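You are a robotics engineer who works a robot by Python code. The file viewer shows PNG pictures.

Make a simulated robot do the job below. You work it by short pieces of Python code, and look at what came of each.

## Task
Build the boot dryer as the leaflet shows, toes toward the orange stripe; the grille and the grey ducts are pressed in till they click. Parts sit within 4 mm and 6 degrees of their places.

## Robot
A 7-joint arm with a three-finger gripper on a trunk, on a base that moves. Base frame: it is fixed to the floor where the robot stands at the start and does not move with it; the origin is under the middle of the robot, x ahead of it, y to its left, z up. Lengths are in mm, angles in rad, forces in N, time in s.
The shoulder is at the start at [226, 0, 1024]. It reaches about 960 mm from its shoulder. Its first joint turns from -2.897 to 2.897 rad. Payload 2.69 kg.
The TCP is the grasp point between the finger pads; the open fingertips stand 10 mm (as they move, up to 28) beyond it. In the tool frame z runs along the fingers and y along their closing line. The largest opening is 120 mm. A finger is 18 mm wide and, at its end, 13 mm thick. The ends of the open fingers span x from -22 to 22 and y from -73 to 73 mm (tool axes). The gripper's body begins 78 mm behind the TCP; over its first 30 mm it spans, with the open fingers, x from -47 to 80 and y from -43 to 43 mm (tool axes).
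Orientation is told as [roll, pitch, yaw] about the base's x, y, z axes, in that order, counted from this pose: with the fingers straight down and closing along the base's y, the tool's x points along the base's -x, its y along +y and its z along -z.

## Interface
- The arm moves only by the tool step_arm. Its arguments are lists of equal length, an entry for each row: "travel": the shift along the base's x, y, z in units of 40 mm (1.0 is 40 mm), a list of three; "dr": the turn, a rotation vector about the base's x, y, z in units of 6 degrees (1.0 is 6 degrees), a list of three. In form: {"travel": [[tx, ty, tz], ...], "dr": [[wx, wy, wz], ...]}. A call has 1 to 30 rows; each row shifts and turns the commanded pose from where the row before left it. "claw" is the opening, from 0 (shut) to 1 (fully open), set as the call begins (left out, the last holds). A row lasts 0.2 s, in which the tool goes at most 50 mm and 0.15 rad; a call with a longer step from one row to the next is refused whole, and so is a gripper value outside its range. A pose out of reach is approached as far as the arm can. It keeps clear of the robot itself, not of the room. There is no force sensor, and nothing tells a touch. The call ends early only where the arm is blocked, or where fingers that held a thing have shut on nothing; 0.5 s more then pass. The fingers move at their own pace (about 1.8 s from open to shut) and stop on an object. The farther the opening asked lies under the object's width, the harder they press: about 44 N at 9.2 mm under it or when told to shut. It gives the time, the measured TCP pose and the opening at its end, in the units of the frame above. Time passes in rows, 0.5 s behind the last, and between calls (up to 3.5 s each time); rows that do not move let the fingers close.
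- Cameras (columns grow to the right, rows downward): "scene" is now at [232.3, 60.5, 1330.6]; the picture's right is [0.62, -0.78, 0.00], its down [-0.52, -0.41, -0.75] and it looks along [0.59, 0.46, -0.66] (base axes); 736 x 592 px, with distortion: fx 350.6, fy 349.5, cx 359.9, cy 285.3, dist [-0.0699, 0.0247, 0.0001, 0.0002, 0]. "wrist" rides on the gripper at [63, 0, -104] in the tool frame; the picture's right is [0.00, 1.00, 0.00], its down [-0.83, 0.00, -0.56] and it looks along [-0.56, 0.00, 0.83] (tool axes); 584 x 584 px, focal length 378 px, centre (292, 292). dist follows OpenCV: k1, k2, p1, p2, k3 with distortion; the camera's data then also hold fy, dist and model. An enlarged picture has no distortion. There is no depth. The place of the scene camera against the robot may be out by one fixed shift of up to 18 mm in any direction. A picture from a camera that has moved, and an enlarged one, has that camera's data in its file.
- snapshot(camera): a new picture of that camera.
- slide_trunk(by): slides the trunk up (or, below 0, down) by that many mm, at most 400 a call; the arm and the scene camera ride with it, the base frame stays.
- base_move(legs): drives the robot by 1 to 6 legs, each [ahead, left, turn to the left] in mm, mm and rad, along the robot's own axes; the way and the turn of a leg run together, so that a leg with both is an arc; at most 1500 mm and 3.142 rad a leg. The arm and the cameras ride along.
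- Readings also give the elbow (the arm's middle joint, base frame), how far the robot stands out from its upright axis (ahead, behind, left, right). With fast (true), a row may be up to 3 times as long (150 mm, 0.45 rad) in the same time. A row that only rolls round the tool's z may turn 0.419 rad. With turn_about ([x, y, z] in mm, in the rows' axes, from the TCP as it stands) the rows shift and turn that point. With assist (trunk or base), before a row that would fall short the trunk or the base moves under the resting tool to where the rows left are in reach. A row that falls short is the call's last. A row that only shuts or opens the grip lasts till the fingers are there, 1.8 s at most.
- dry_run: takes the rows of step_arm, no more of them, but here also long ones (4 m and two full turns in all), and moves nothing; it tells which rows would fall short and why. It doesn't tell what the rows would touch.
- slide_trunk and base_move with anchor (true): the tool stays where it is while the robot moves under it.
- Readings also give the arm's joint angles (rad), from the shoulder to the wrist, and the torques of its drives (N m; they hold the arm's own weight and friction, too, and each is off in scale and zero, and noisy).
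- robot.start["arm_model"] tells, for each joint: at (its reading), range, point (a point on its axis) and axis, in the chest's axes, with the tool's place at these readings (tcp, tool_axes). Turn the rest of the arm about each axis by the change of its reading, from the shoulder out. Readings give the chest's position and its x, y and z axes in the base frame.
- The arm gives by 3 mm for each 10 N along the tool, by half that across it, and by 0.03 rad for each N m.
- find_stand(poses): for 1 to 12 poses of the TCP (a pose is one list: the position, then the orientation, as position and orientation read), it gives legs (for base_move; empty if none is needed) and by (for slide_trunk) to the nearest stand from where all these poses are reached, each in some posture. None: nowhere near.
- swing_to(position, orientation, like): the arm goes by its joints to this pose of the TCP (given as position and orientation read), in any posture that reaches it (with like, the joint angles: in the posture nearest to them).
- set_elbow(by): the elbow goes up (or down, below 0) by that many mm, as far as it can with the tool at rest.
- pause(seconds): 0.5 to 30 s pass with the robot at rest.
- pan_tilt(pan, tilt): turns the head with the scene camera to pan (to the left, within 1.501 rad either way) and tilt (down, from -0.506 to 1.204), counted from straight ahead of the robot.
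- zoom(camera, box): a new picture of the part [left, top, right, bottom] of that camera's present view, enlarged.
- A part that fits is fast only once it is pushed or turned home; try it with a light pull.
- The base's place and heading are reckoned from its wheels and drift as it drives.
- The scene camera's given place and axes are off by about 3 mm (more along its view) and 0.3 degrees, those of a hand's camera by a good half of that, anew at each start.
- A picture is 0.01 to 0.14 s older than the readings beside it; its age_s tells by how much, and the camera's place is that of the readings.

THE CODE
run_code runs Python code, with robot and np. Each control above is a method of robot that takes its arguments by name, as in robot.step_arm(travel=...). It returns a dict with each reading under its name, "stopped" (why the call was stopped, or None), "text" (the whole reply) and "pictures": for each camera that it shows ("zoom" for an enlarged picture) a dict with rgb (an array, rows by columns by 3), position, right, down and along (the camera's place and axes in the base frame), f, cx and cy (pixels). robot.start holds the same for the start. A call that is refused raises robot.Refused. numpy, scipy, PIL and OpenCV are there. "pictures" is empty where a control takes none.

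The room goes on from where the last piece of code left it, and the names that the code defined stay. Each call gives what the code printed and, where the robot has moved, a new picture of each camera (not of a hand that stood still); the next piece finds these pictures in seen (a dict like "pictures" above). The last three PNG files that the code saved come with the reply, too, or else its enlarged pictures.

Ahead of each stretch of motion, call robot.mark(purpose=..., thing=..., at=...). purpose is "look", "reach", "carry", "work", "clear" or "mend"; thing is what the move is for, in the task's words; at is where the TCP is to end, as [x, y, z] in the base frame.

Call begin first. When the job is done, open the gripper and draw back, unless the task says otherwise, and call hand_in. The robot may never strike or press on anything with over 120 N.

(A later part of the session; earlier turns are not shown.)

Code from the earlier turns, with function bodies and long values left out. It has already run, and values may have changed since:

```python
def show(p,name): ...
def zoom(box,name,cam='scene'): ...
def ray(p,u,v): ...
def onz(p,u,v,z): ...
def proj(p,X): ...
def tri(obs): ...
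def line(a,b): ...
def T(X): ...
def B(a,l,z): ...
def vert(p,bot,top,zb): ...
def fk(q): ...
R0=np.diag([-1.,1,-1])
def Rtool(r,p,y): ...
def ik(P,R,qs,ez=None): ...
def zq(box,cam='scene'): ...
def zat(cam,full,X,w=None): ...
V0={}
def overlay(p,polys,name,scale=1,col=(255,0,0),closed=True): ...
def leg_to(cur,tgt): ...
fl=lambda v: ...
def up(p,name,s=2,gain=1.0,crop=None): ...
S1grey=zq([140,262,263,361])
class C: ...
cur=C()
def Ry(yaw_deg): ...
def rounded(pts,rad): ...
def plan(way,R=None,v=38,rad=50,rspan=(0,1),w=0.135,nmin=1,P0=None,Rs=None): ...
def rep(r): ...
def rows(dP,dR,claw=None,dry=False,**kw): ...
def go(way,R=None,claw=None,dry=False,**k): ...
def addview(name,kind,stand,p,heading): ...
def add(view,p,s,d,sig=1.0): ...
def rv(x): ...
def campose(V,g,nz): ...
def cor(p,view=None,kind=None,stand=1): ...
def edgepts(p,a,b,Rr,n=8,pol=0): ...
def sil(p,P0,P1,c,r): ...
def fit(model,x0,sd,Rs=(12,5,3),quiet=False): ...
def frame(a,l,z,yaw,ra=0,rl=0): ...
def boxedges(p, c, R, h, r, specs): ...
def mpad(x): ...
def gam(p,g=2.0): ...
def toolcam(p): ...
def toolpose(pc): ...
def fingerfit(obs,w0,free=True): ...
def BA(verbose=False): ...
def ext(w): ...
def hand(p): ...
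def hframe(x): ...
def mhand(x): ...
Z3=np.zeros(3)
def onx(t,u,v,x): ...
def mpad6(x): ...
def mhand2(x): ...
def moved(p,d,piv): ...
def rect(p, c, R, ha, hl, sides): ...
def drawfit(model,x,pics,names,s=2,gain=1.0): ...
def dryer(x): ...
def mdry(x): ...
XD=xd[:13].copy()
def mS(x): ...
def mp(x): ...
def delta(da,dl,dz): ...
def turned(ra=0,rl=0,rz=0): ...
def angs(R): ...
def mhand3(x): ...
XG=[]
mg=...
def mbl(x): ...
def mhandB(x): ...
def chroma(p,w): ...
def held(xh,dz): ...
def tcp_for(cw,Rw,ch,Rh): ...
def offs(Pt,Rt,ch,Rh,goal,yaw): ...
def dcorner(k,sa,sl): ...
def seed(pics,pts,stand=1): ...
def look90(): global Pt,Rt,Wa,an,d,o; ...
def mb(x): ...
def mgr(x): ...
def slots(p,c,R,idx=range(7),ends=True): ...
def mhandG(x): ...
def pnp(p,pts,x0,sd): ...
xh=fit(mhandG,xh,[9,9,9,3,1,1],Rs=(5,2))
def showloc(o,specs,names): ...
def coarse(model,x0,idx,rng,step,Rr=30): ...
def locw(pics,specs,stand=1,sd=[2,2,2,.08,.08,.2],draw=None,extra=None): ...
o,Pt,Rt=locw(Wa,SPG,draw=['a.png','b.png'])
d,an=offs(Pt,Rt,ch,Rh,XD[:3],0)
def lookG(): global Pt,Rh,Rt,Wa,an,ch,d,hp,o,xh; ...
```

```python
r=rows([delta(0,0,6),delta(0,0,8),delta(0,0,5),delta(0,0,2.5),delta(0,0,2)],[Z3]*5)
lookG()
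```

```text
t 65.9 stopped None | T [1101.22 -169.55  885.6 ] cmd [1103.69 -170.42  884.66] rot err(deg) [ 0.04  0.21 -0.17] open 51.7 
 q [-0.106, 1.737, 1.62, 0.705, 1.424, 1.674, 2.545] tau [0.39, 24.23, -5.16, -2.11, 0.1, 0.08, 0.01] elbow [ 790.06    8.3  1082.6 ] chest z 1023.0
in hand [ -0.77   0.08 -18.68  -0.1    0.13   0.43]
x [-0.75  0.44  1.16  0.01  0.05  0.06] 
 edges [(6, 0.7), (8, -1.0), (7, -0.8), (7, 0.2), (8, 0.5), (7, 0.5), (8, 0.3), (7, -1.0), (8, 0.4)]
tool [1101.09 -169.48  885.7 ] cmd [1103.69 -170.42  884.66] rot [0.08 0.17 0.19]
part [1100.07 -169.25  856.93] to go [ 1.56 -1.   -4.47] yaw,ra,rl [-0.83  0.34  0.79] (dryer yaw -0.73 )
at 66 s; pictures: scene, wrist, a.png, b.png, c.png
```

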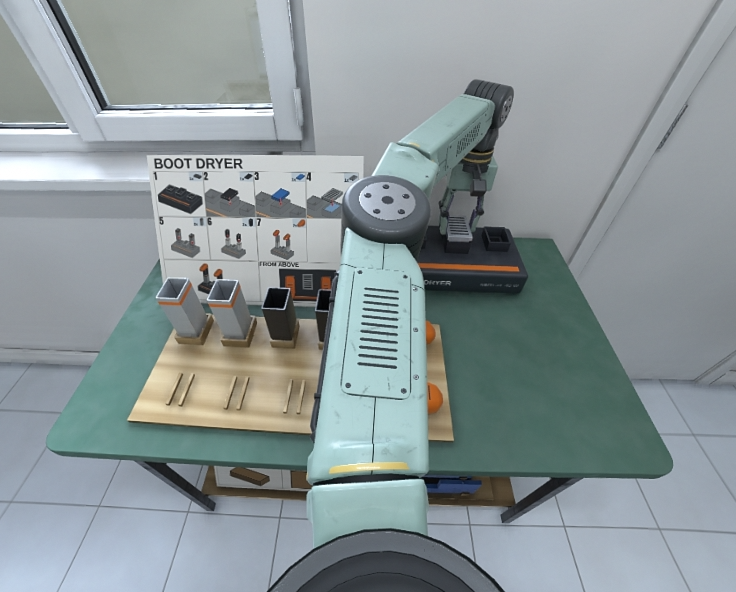

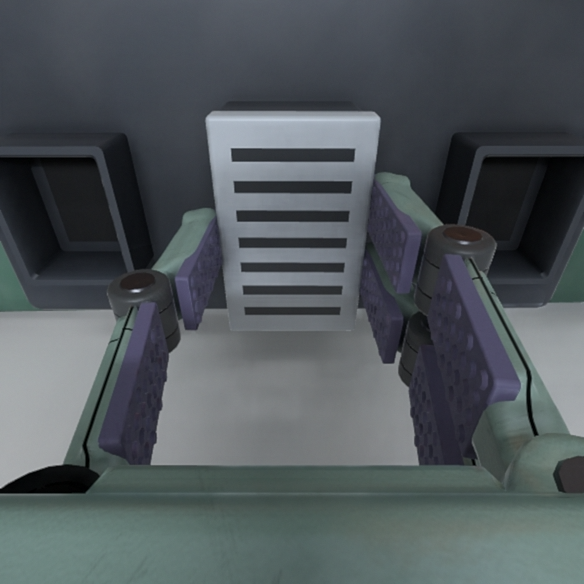

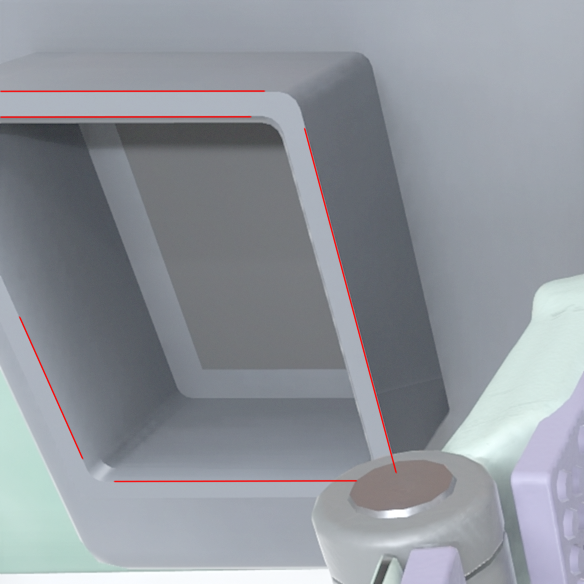

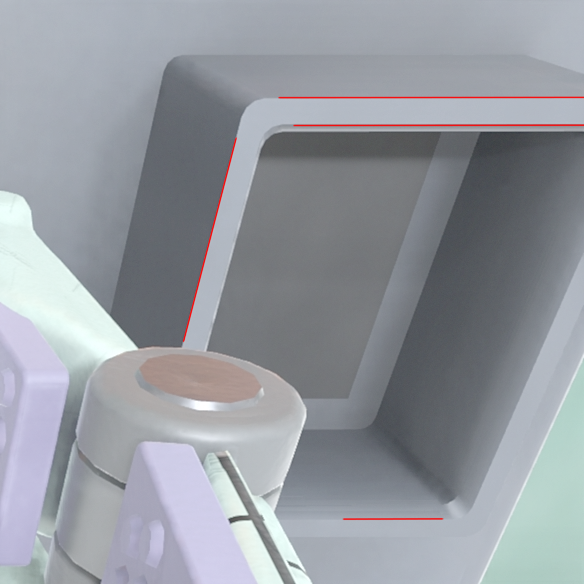

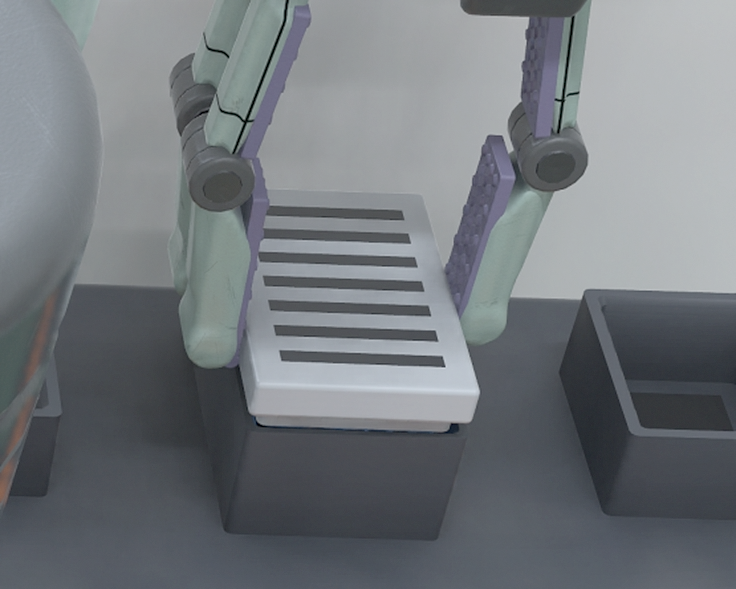

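```python
dRl=np.radians(delta(-0.2,-0.55,0))
r=rows([delta(0,0,6),delta(0,0,12),delta(0,0,12),delta(0,0,4),delta(-0.2,0,-0.1),delta(0,0,-6),delta(0,0,-12),delta(0,0,-10),delta(0,0,-5)],[Z3,dRl/2,dRl/2]+[Z3]*6)
lookG()
```

```text
t 68.1 stopped None | T [1102.84 -171.52  885.9 ] cmd [1103.49 -170.42  885.56] rot err(deg) [ 0.29  0.12 -0.11] open 51.7 
 q [-0.106, 1.738, 1.62, 0.709, 1.429, 1.667, 2.543] tau [-0.52, 23.45, -5.33, -2.51, 0.12, -0.08, 0.08] elbow [ 792.38    3.81 1084.3 ] chest z 1023.1
in hand [ -0.76   0.08 -18.68  -0.1    0.14   0.43]
x [-0.18 -0.85  0.91  0.02  0.06 -0.02] 
 edges [(6, 0.7), (8, -0.8), (7, -0.8), (8, 0.2), (8, 0.4), (6, 0.7), (8, 0.2), (7, -1.0), (8, 0.2)]
tool [1102.85 -170.5   887.32] cmd [1103.49 -170.42  885.56] rot [0.27 0.12 0.18]
part [1102.13 -170.28  858.53] to go [-0.51  0.02 -6.07] yaw,ra,rl [-0.83  0.36  0.2 ] (dryer yaw -0.73 )
at 68 s; pictures: scene, wrist, a.png, b.png, c.png
```

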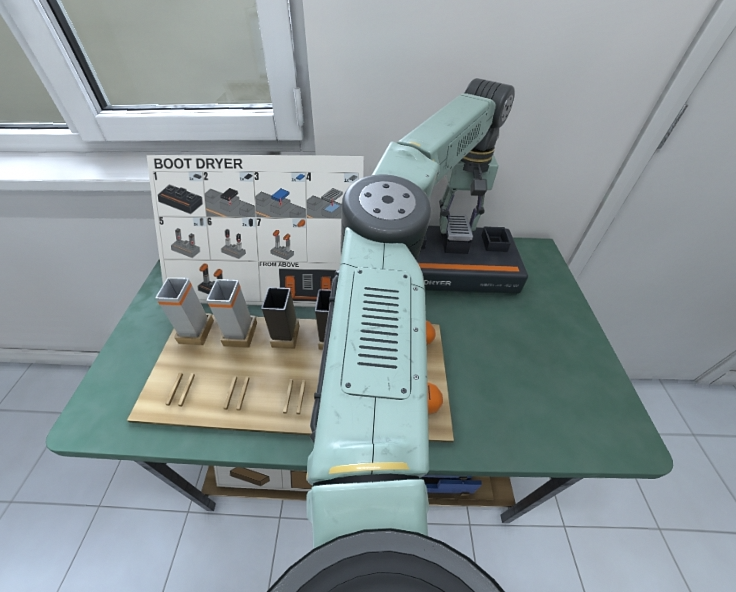

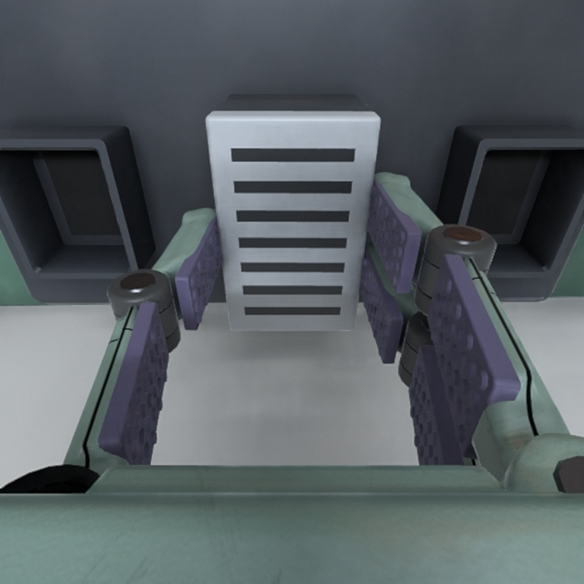

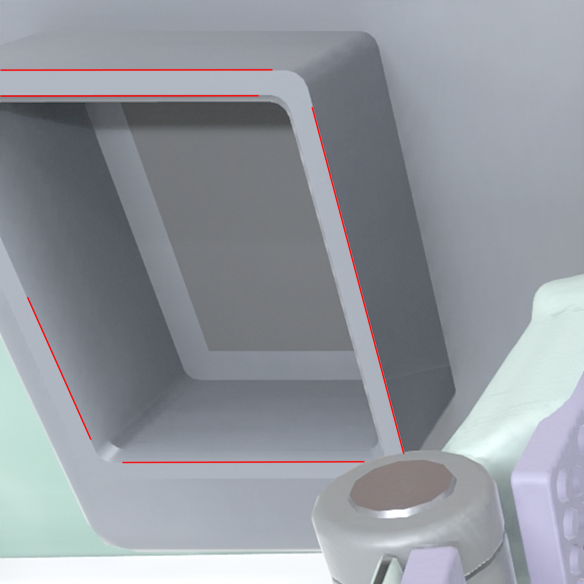

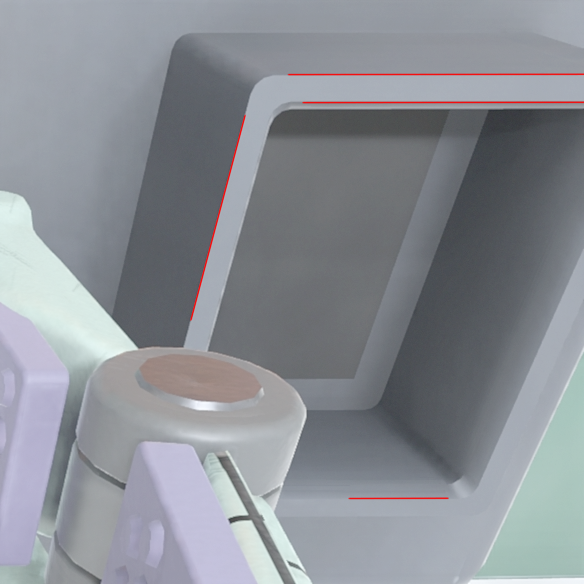

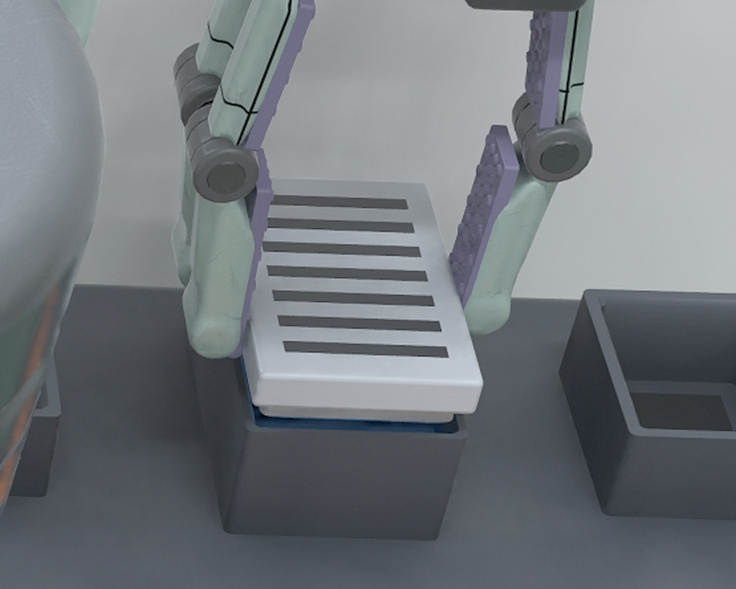

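```python
import io,contextlib
def quiet(f,*a,**k):
    with contextlib.redirect_stdout(io.StringIO()): return f(*a,**k)
def line_():
    print('cmd',T(cur.P),'tool',T(Pt),'togo',d,'ang',an,'inhand z %.2f'%xh[2],'tau',cur.st['joint torques'])
for dz in (-4,-3,-3,-3,-3):
    r=quiet(rows,[delta(0,0,dz)],[Z3]);quiet(lookG);line_()
    if r['stopped']:print(r['text']);break
```

```text
cmd [1103.49 -170.42  881.56] tool [1102.99 -170.33  884.07] togo [-0.64 -0.14 -2.83] ang [-0.83  0.35  0.22] inhand z -18.67 tau [-0.65, 23.91, -5.49, -1.72, 0.13, -0.05, 0.0]
cmd [1103.49 -170.42  878.56] tool [1103.01 -170.3   882.04] togo [-0.53 -0.17 -0.79] ang [-0.77  0.35  0.46] inhand z -18.69 tau [-0.38, 23.04, -4.94, -2.63, 0.62, -0.69, 0.11]
cmd [1103.49 -170.42  875.56] tool [1102.34 -170.36  881.09] togo [-0.06 -0.03  0.16] ang [-0.76  0.19  0.04] inhand z -18.69 tau [-0.65, 18.69, -4.1, -2.11, 0.41, -0.78, -0.04]
cmd [1103.49 -170.42  872.56] tool [1102.32 -170.37  881.09] togo [-0.05 -0.01  0.16] ang [-0.75  0.12  0.01] inhand z -18.68 tau [-1.6, 15.27, -2.17, -1.51, 0.43, -0.15, 0.06]
cmd [1103.49 -170.42  869.56] tool [1102.31 -170.36  881.09] togo [-0.05 -0.01  0.16] ang [-0.75  0.13 -0.01] inhand z -18.69 tau [-0.22, 11.76, -1.16, -1.6, 0.28, -0.28, 0.07]
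at 71 s; pictures: scene, wrist, a.png, b.png, c.png
```

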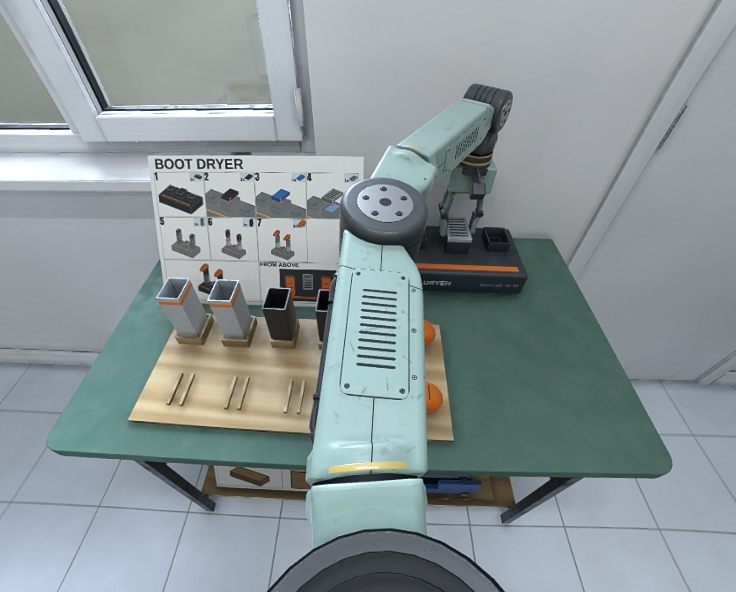

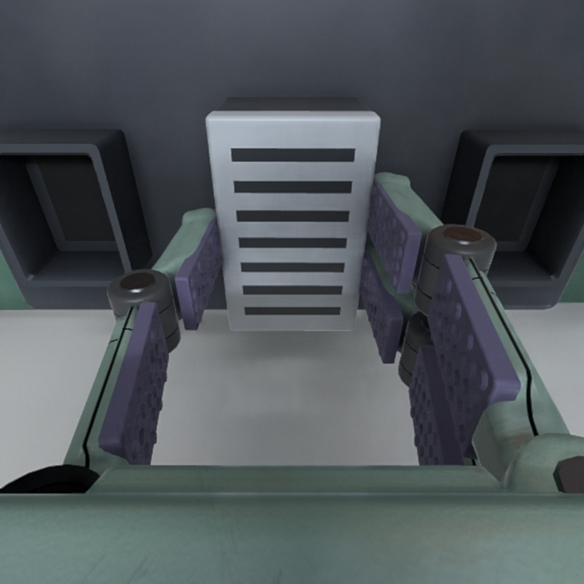

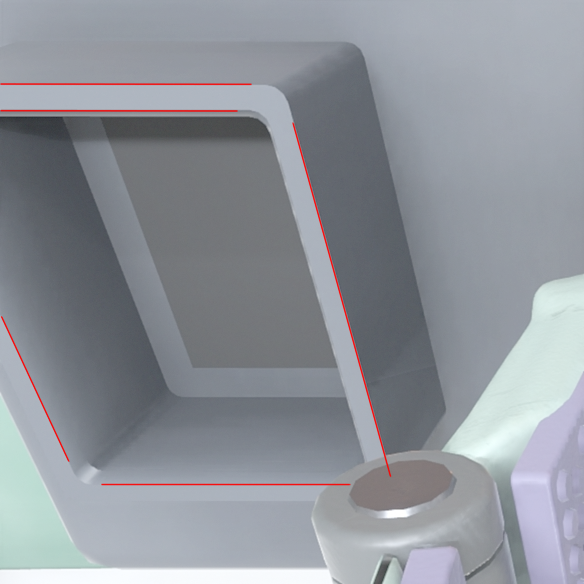

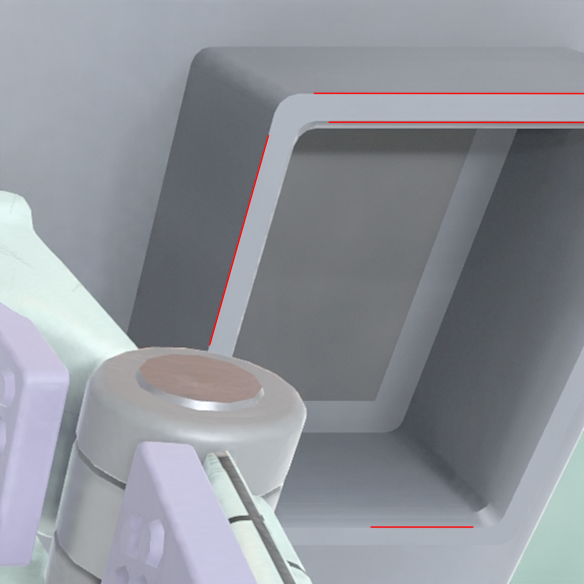

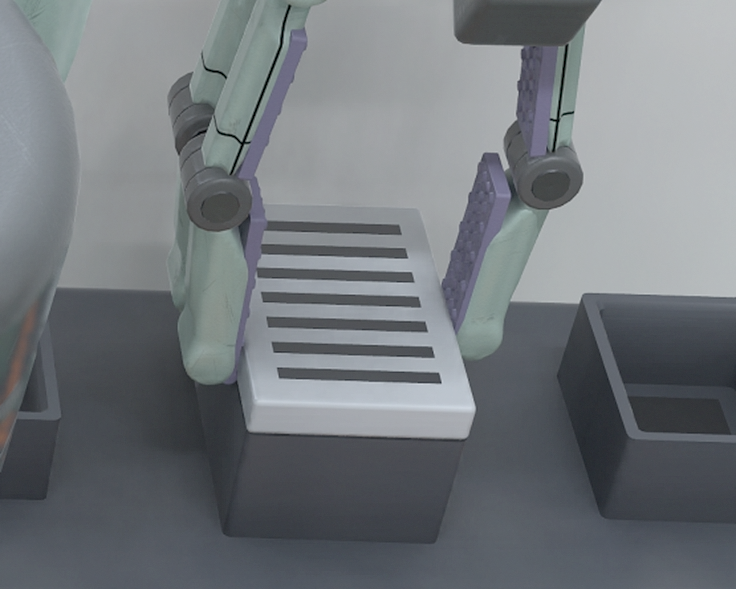

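```python
for dzs in ([2.5,3,2.5],[1.5],[1.3],[1.2]):
    r=quiet(rows,[delta(0,0,z) for z in dzs],[Z3]*len(dzs));quiet(lookG);line_()
    if r['stopped'] or d[2]<-0.4 or r['joint torques'][1]>25.6:break
```

```text
cmd [1103.49 -170.42  877.56] tool [1102.34 -170.4   881.12] togo [-0.04  0.    0.13] ang [-0.74  0.17  0.04] inhand z -18.68 tau [0.92, 21.1, -4.9, -1.58, -0.2, -0.43, -0.04]
cmd [1103.49 -170.42  879.06] tool [1102.34 -170.4   881.11] togo [-0.04  0.    0.13] ang [-0.75  0.15  0.04] inhand z -18.67 tau [-0.02, 23.36, -5.54, -1.52, -0.13, -0.05, -0.01]
cmd [1103.49 -170.42  880.36] tool [1102.34 -170.4   881.11] togo [-0.04  0.    0.13] ang [-0.75  0.17  0.04] inhand z -18.68 tau [-0.06, 24.28, -5.63, -2.15, -0.05, 0.18, 0.06]
cmd [1103.49 -170.42  881.56] tool [1102.35 -170.39  881.11] togo [-0.03  0.    0.13] ang [-0.75  0.16  0.07] inhand z -18.67 tau [0.21, 25.58, -6.2, -2.38, 0.06, 0.1, 0.05]
at 73 s; pictures: scene, wrist, a.png, b.png, c.png
```

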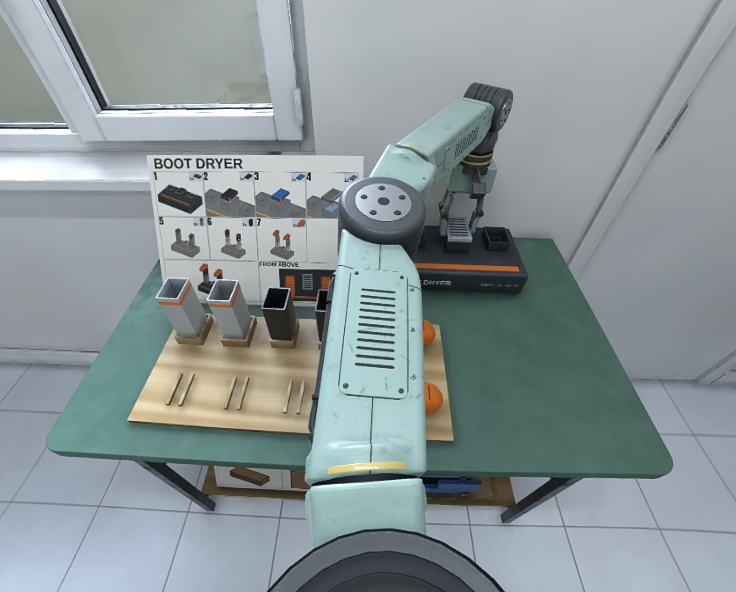

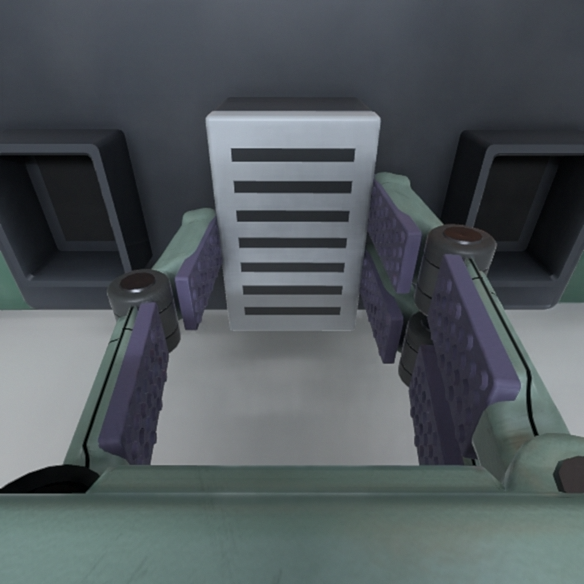

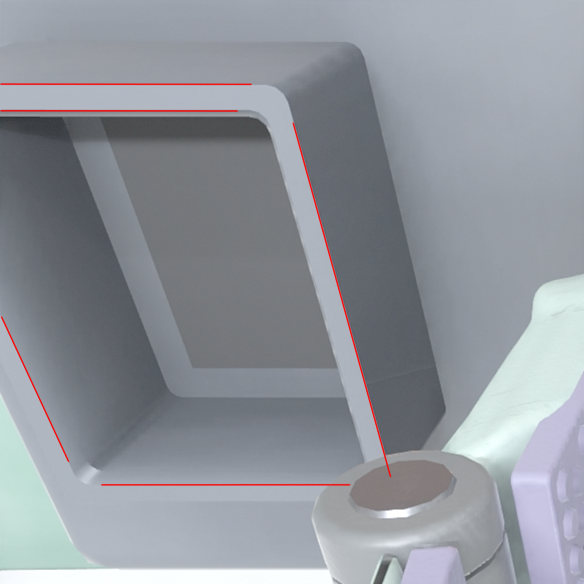

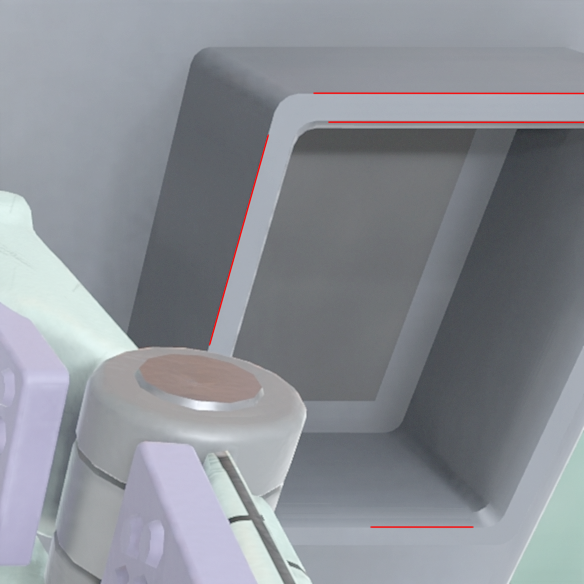

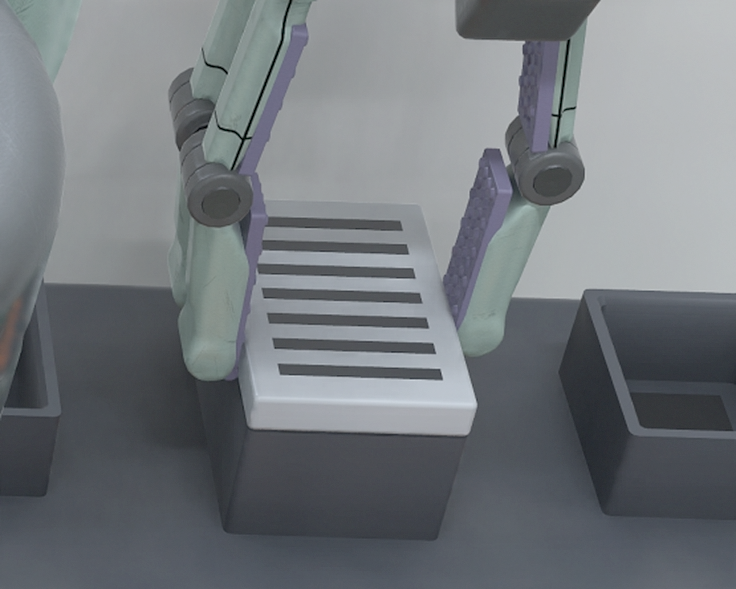

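```python
r=quiet(rows,[delta(0,0,0.9)],[Z3]);quiet(lookG);line_()
```

```text
cmd [1103.49 -170.42  882.46] tool [1102.34 -170.39  881.12] togo [-0.03  0.    0.12] ang [-0.75  0.18  0.07] inhand z -18.67 tau [-0.12, 25.28, -6.22, -2.2, 0.15, -0.1, 0.03]
at 73 s; pictures: scene, wrist, a.png, b.png, c.png
```

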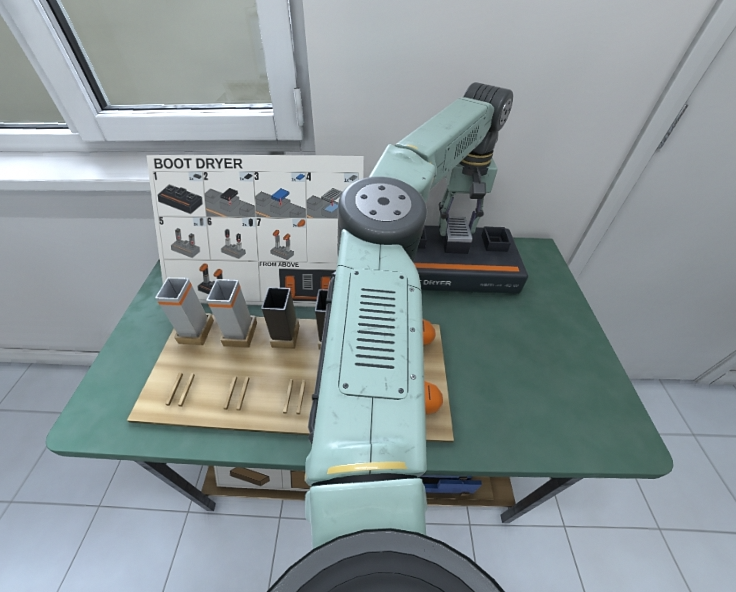

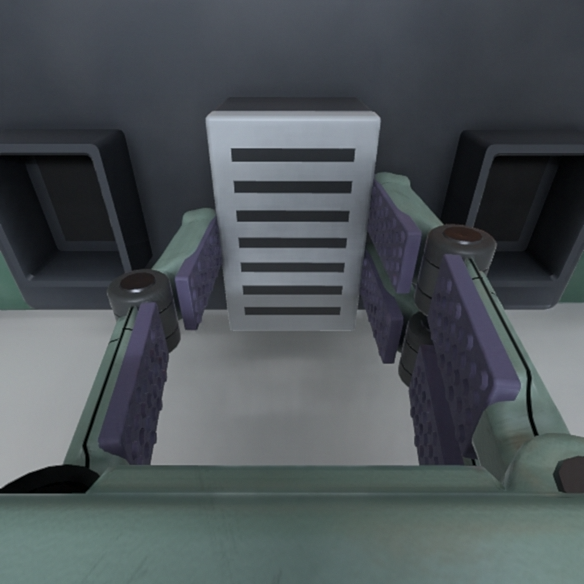

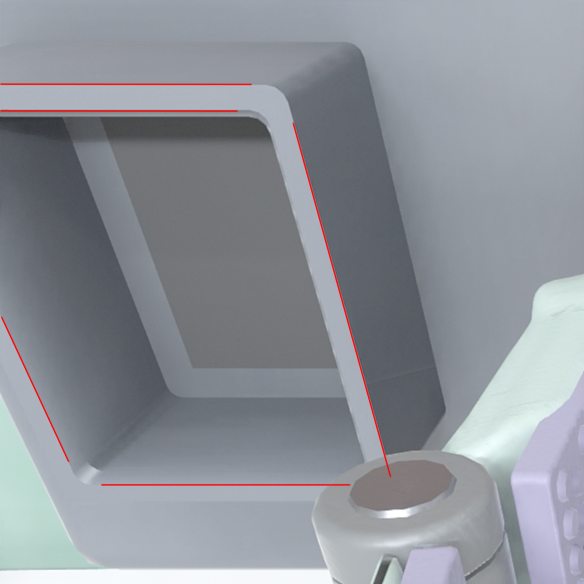

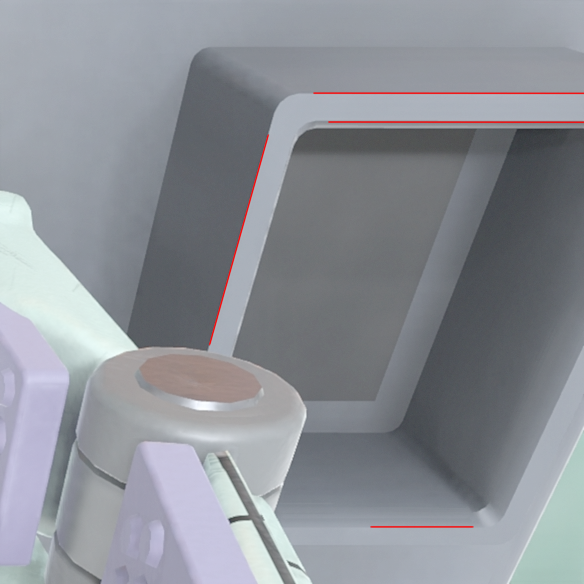

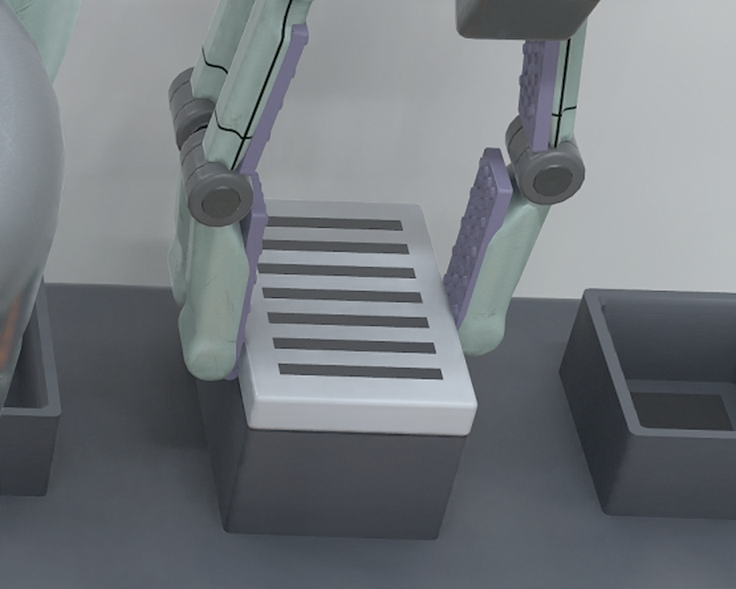

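```python
robot.mark(purpose='clear',thing='grille',at=fl(cur.P+[0,0,45]))
r=quiet(rows,[Z3],[Z3],claw=68);quiet(lookG);line_()
```

```text
cmd [1103.49 -170.42  882.46] tool [1101.4  -170.68  882.94] togo [-0.06 -0.02  0.16] ang [-0.76  0.22  0.1 ] inhand z -20.54 tau [0.01, 23.31, -5.47, -2.25, 0.09, 0.02, 0.07]
at 74 s; pictures: scene, wrist, a.png, b.png, c.png
```

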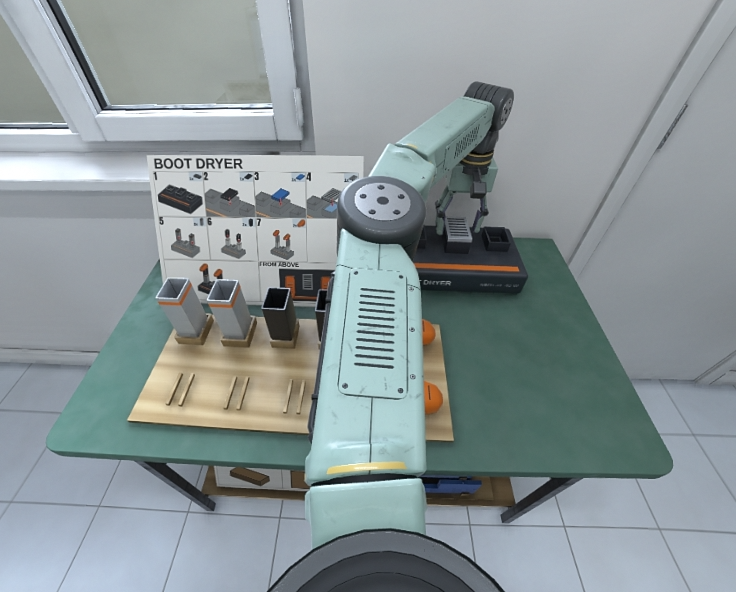

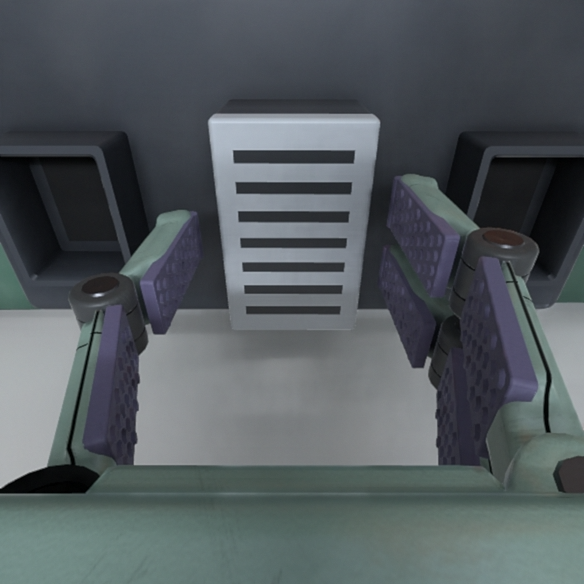

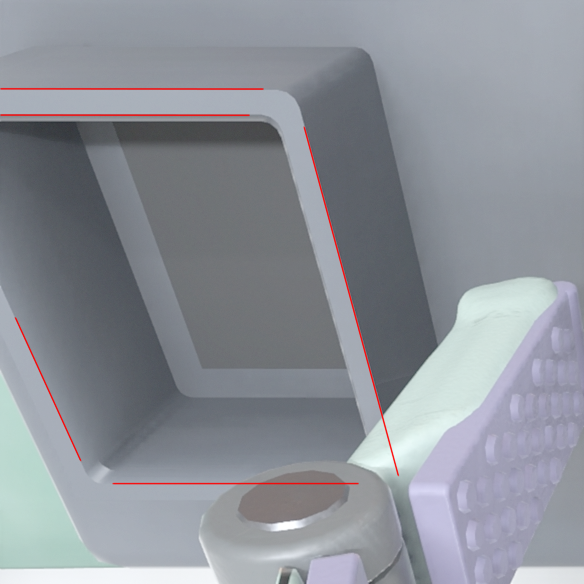

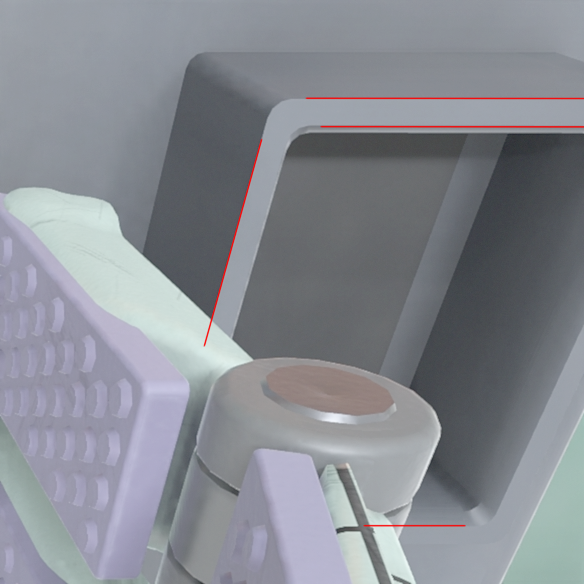

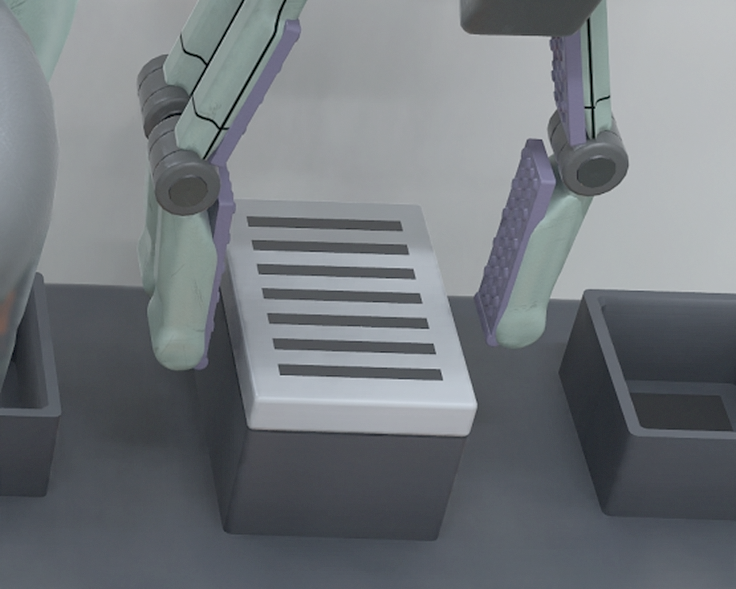

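```python
pG=cor(S1grey,'S');pG0=cor(V0['grey'],'S0')
XG=[fit(mg,x,[9,9,9,3,3,3],Rs=(4,2),quiet=True) for x in XG];print(XG)
g=XG[0];tgt=B(g[0],g[1],g[2]-14);Rg=Ry(90+g[3]-0.4)
way=[cur.P+[0,0,55],B(900,-70,965),B(g[0],g[1],970),B(g[0],g[1],935)]
kw=dict(rad=[30,120,45],v=45,rspan=(.08,.85))
go(way,Rg,dry=True,**kw)
robot.mark(purpose='reach',thing='grey duct',at=fl(tgt))
r=go(way,Rg,**kw)
Wc=zq([150,100,440,390],'wrist');hp=hand(Wc)
def mrim(x,ha=20,hl=25,sides='FBLR'):
    c,R=hframe(x);return rect(hp,c,R,ha,hl,sides)
xh=fit(mrim,coarse(mrim,[0,0,-43,0,0,0],[0,1,2],[4,4,4],[.4]*3),[9,9,9,3,.2,.2],Rs=(3,2))
drawfit(mrim,xh,[hp],['a.png'],s=2)
```

```text
[array([866.45, 358.37, 892.19,  -0.93,  50.11,  40.15]), array([865.31, 268.53, 892.  ,  -0.9 ,  50.15,  40.13])]
19 every row is in reach
t 78.1 stopped None | T [863.36 356.9  935.3 ] cmd [866.45 358.37 935.  ] rot err(deg) [-0.22  0.35  0.25] open 67.5 
 q [-1.477, 1.852, 1.489, 1.504, 1.29, 1.672, 1.525] tau [-0.58, 17.78, -8.77, -2.93, 0.12, -0.03, 0.02] elbow [ 507.68  347.63 1124.9 ] chest z 1022.5
x [ -2.09  -2.72 -42.2    0.08   0.    -0.02] 
 edges [(8, -0.2), (8, 0.3), (6, 0.3), (8, 0.0)]
at 78 s; pictures: scene, wrist, a.png
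```

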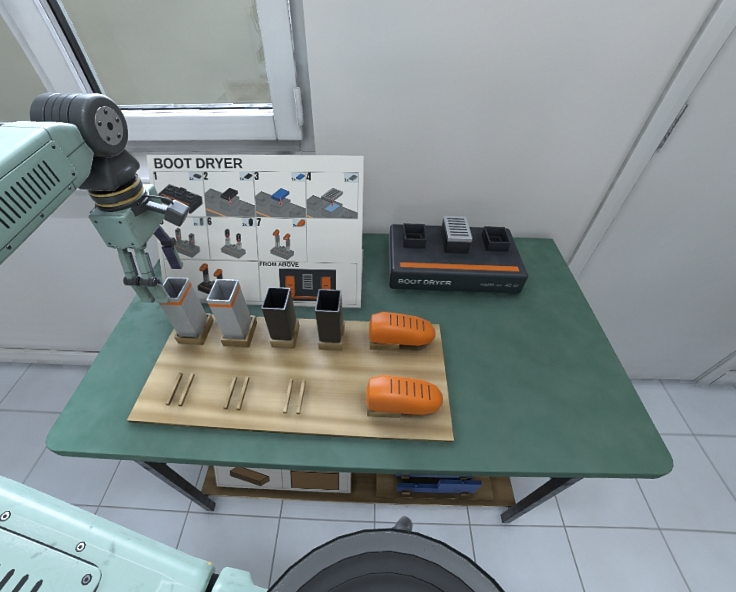

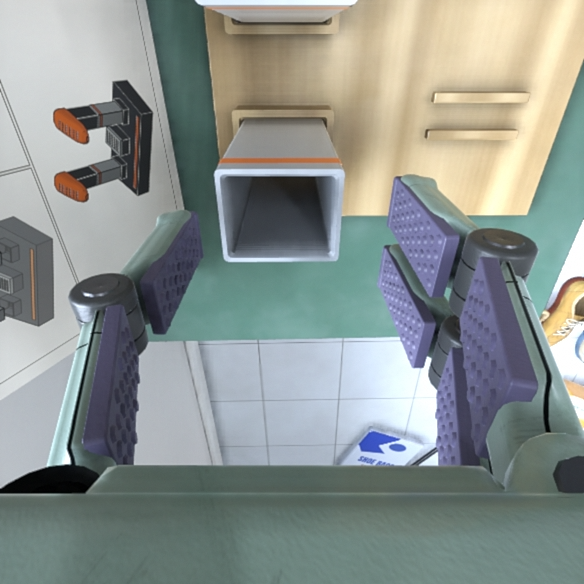

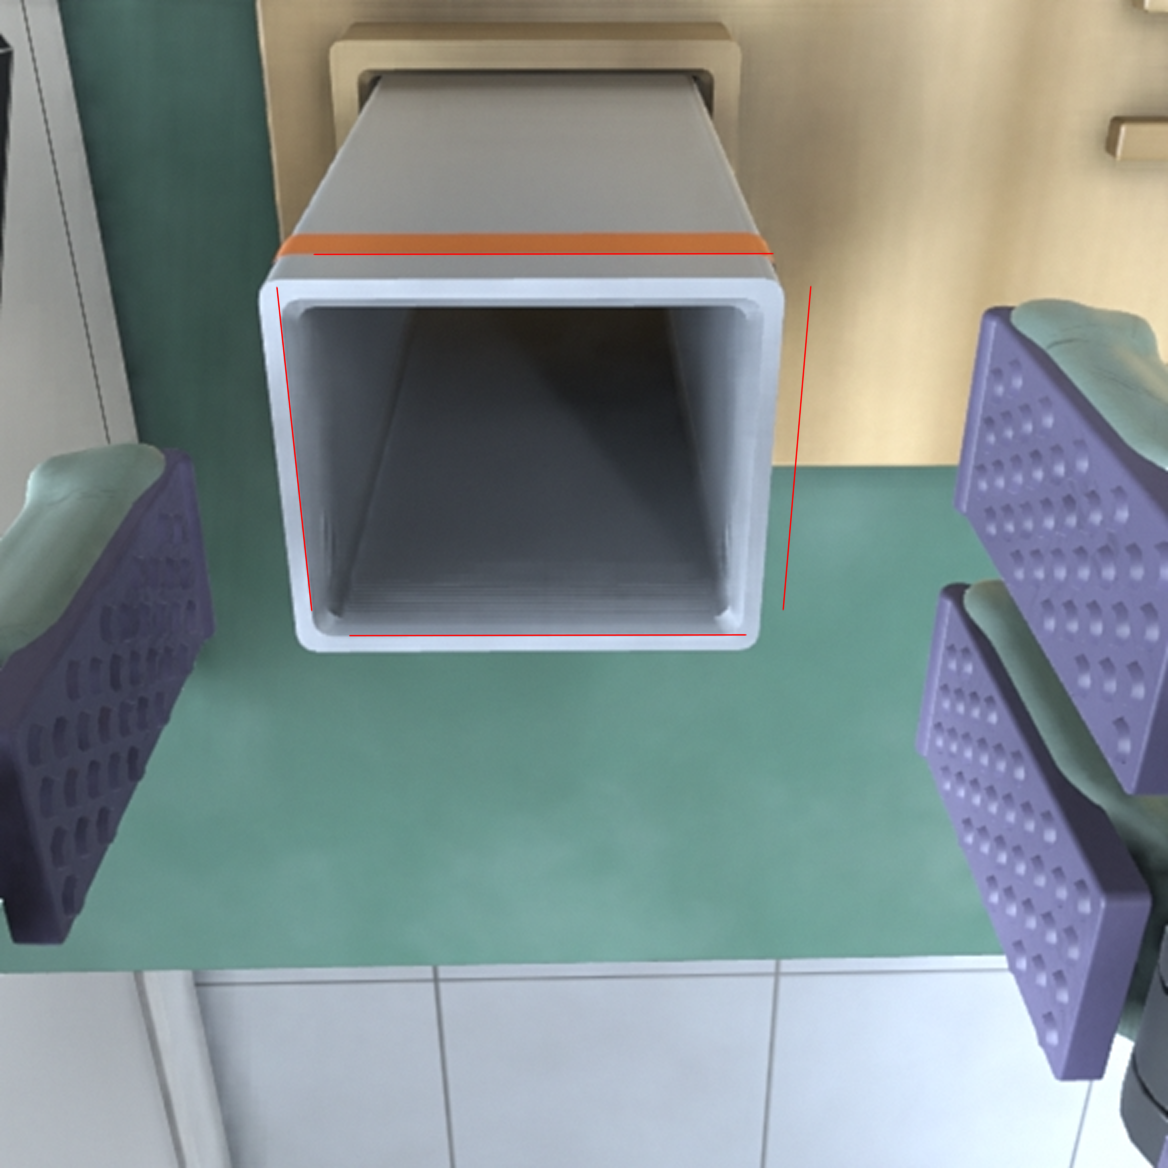

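```python
def tube(p,c,R,z0,z1,ha=20,hl=25,corners=((-1,1),(-1,-1)),r=2.5):
    E=[]
    for sa,sl in corners:
        P=np.array([[sa*(ha-r),sl*(hl-r),-z0],[sa*(ha-r),sl*(hl-r),-z1]])@R.T+c;E.append((p,)+tuple(sil(p,P[0],P[1],c,r)))
    return E
def mduct(x,z1=100,z0=25):
    c,R=hframe(x);return rect(hp,c,R,20,25,'FBLR')+rect(hp,c,R,18,23,'FBLR')+tube(hp,c,R,z0,z1)
xh=fit(mduct,coarse(mduct,[0,-4,-43,0,0,0],[0,1,2],[5,4,5],[.4]*3),[9,9,9,3,.3,.3],Rs=(3,2))
drawfit(mduct,xh,[hp],['a.png'],s=1)
print(T(toolpose(cor(Wc,kind='w'))[0]))
```

```text
x [  0.41  -4.85 -43.16   0.08  -0.24   0.06] 
 edges [(8, 0.1), (8, -0.2), (8, 0.4), (8, -0.4), (1, -0.9), (8, 0.3), (7, -0.6), (8, 0.1), (8, 0.1), (8, -0.2)]
[862.27 358.16 937.03]
at 78 s; pictures: a.png
```

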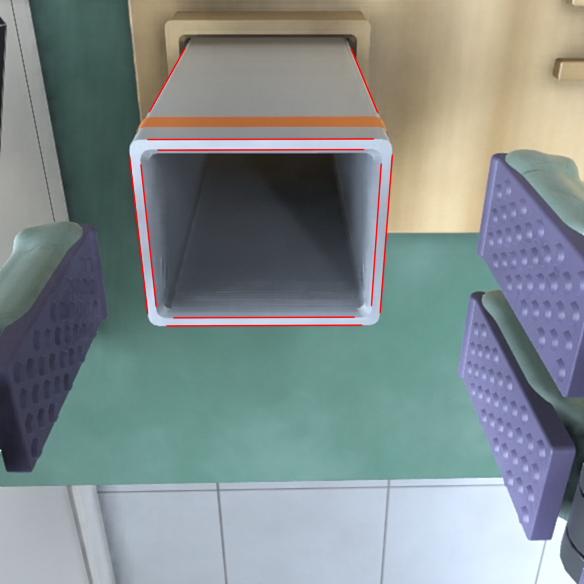

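```python
RH=cur.R@R0
E=cur.P+RH@np.array([0.3,-3.8,-43.2-14])
r=go([E+[0,0,42],E],v=18,rad=10)
Wc=zq([110,100,474,464],'wrist');hp=hand(Wc)
def mduct2(x,z1=100):
    c,R=hframe(x);return rect(hp,c,R,20,25,'FBLR')+rect(hp,c,R,18.1,23.1,'FBLR')+tube(hp,c,R,45,z1)
xh=fit(mduct2,coarse(mduct2,[0,0,14,0,0,0],[0,1,2],[3,3,3],[.3]*3),[9,9,9,3,.5,.5],Rs=(3,2))
drawfit(mduct2,xh,[hp],['a.png'],s=1)
```

```text
t 79.6 stopped None | T [868.17 359.41 878.3 ] cmd [870.26 358.58 877.8 ] rot err(deg) [-0.22  0.35  0.25] open 67.5 
 q [-1.471, 1.78, 1.557, 1.538, 1.358, 1.595, 1.51] tau [0.02, 18.02, -9.11, -2.28, 0.12, -0.02, 0.02] elbow [ 510.6   354.87 1099.1 ] chest z 1022.4
x [-1.04  0.68 13.76  0.03 -0.27  0.13] 
 edges [(8, -0.2), (8, 0.2), (8, 0.3), (8, -0.3), (8, 0.0), (8, 0.2), (8, -0.1), (8, -0.0), (8, 0.1), (8, -0.2)]
at 80 s; pictures: scene, wrist, a.png
```

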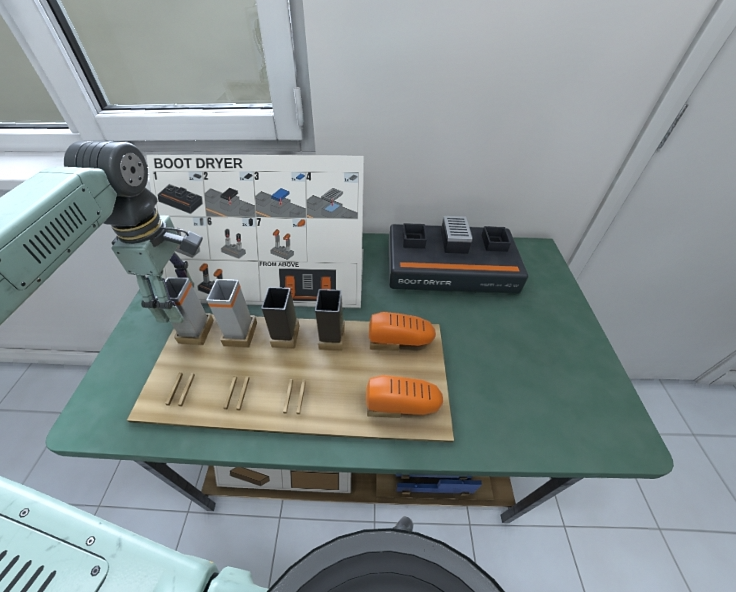

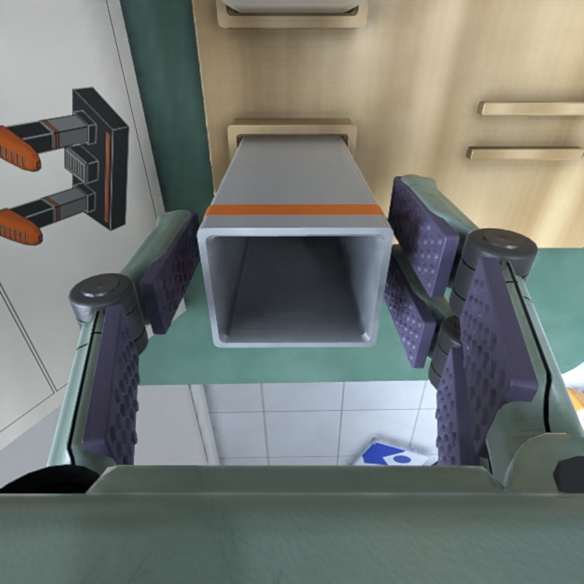

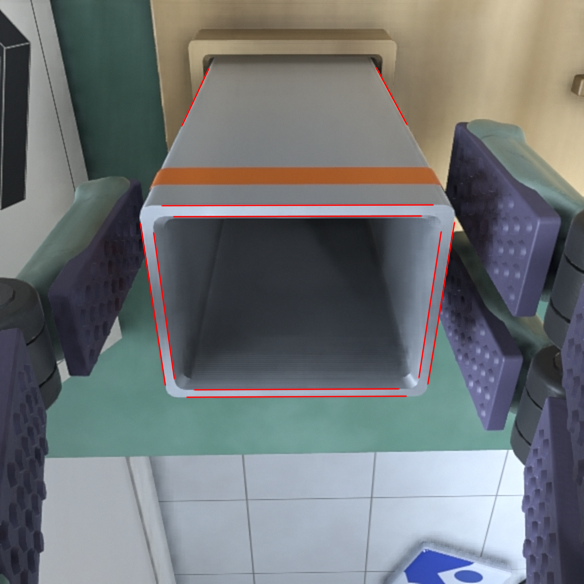

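```python
S11=seen['scene'];S11d=zq([394,200,518,300]);S11l=zq([245,150,368,249])
r=rows([Z3],[Z3],claw=42)
assert abs(r['opening']-50)<1.5
c,R,cl,cr=dryer(XD)
robot.mark(purpose='carry',thing='grey duct',at=fl(cr+[0,0,86]))
r=go([cur.P+[0,0,60],cur.P+delta(-25,0,150)],v=28,rad=30)
robot.mark(purpose='look',thing='floor beside the base',at=fl(cur.P))
st=robot.pan_tilt(pan=-1.3,tilt=1.15)
```

```text
t 80.6 stopped None | T [868.26 359.15 878.8 ] cmd [870.26 358.58 877.8 ] rot err(deg) [-0.17  0.    0.14] open 50.0 
 q [-1.475, 1.78, 1.555, 1.541, 1.36, 1.592, 1.508] tau [0.02, 17.75, -8.93, -2.48, 0.05, -0.02, 0.04] elbow [ 505.51  354.36 1099.3 ] chest z 1022.5
t 82.8 stopped None | T [ 842.94  359.2  1028.7 ] cmd [ 845.26  358.58 1027.8 ] rot err(deg) [-0.17  0.    0.14] open 50.0 
 q [-1.499, 1.965, 1.375, 1.426, 1.194, 1.805, 1.569] tau [0.13, 16.99, -8.02, -3.74, 0.08, 0.07, 0.05] elbow [ 494.7   337.22 1168.  ] chest z 1022.5
at 85 s; pictures: scene, wrist, 267_zoom.png, 268_zoom.png
```

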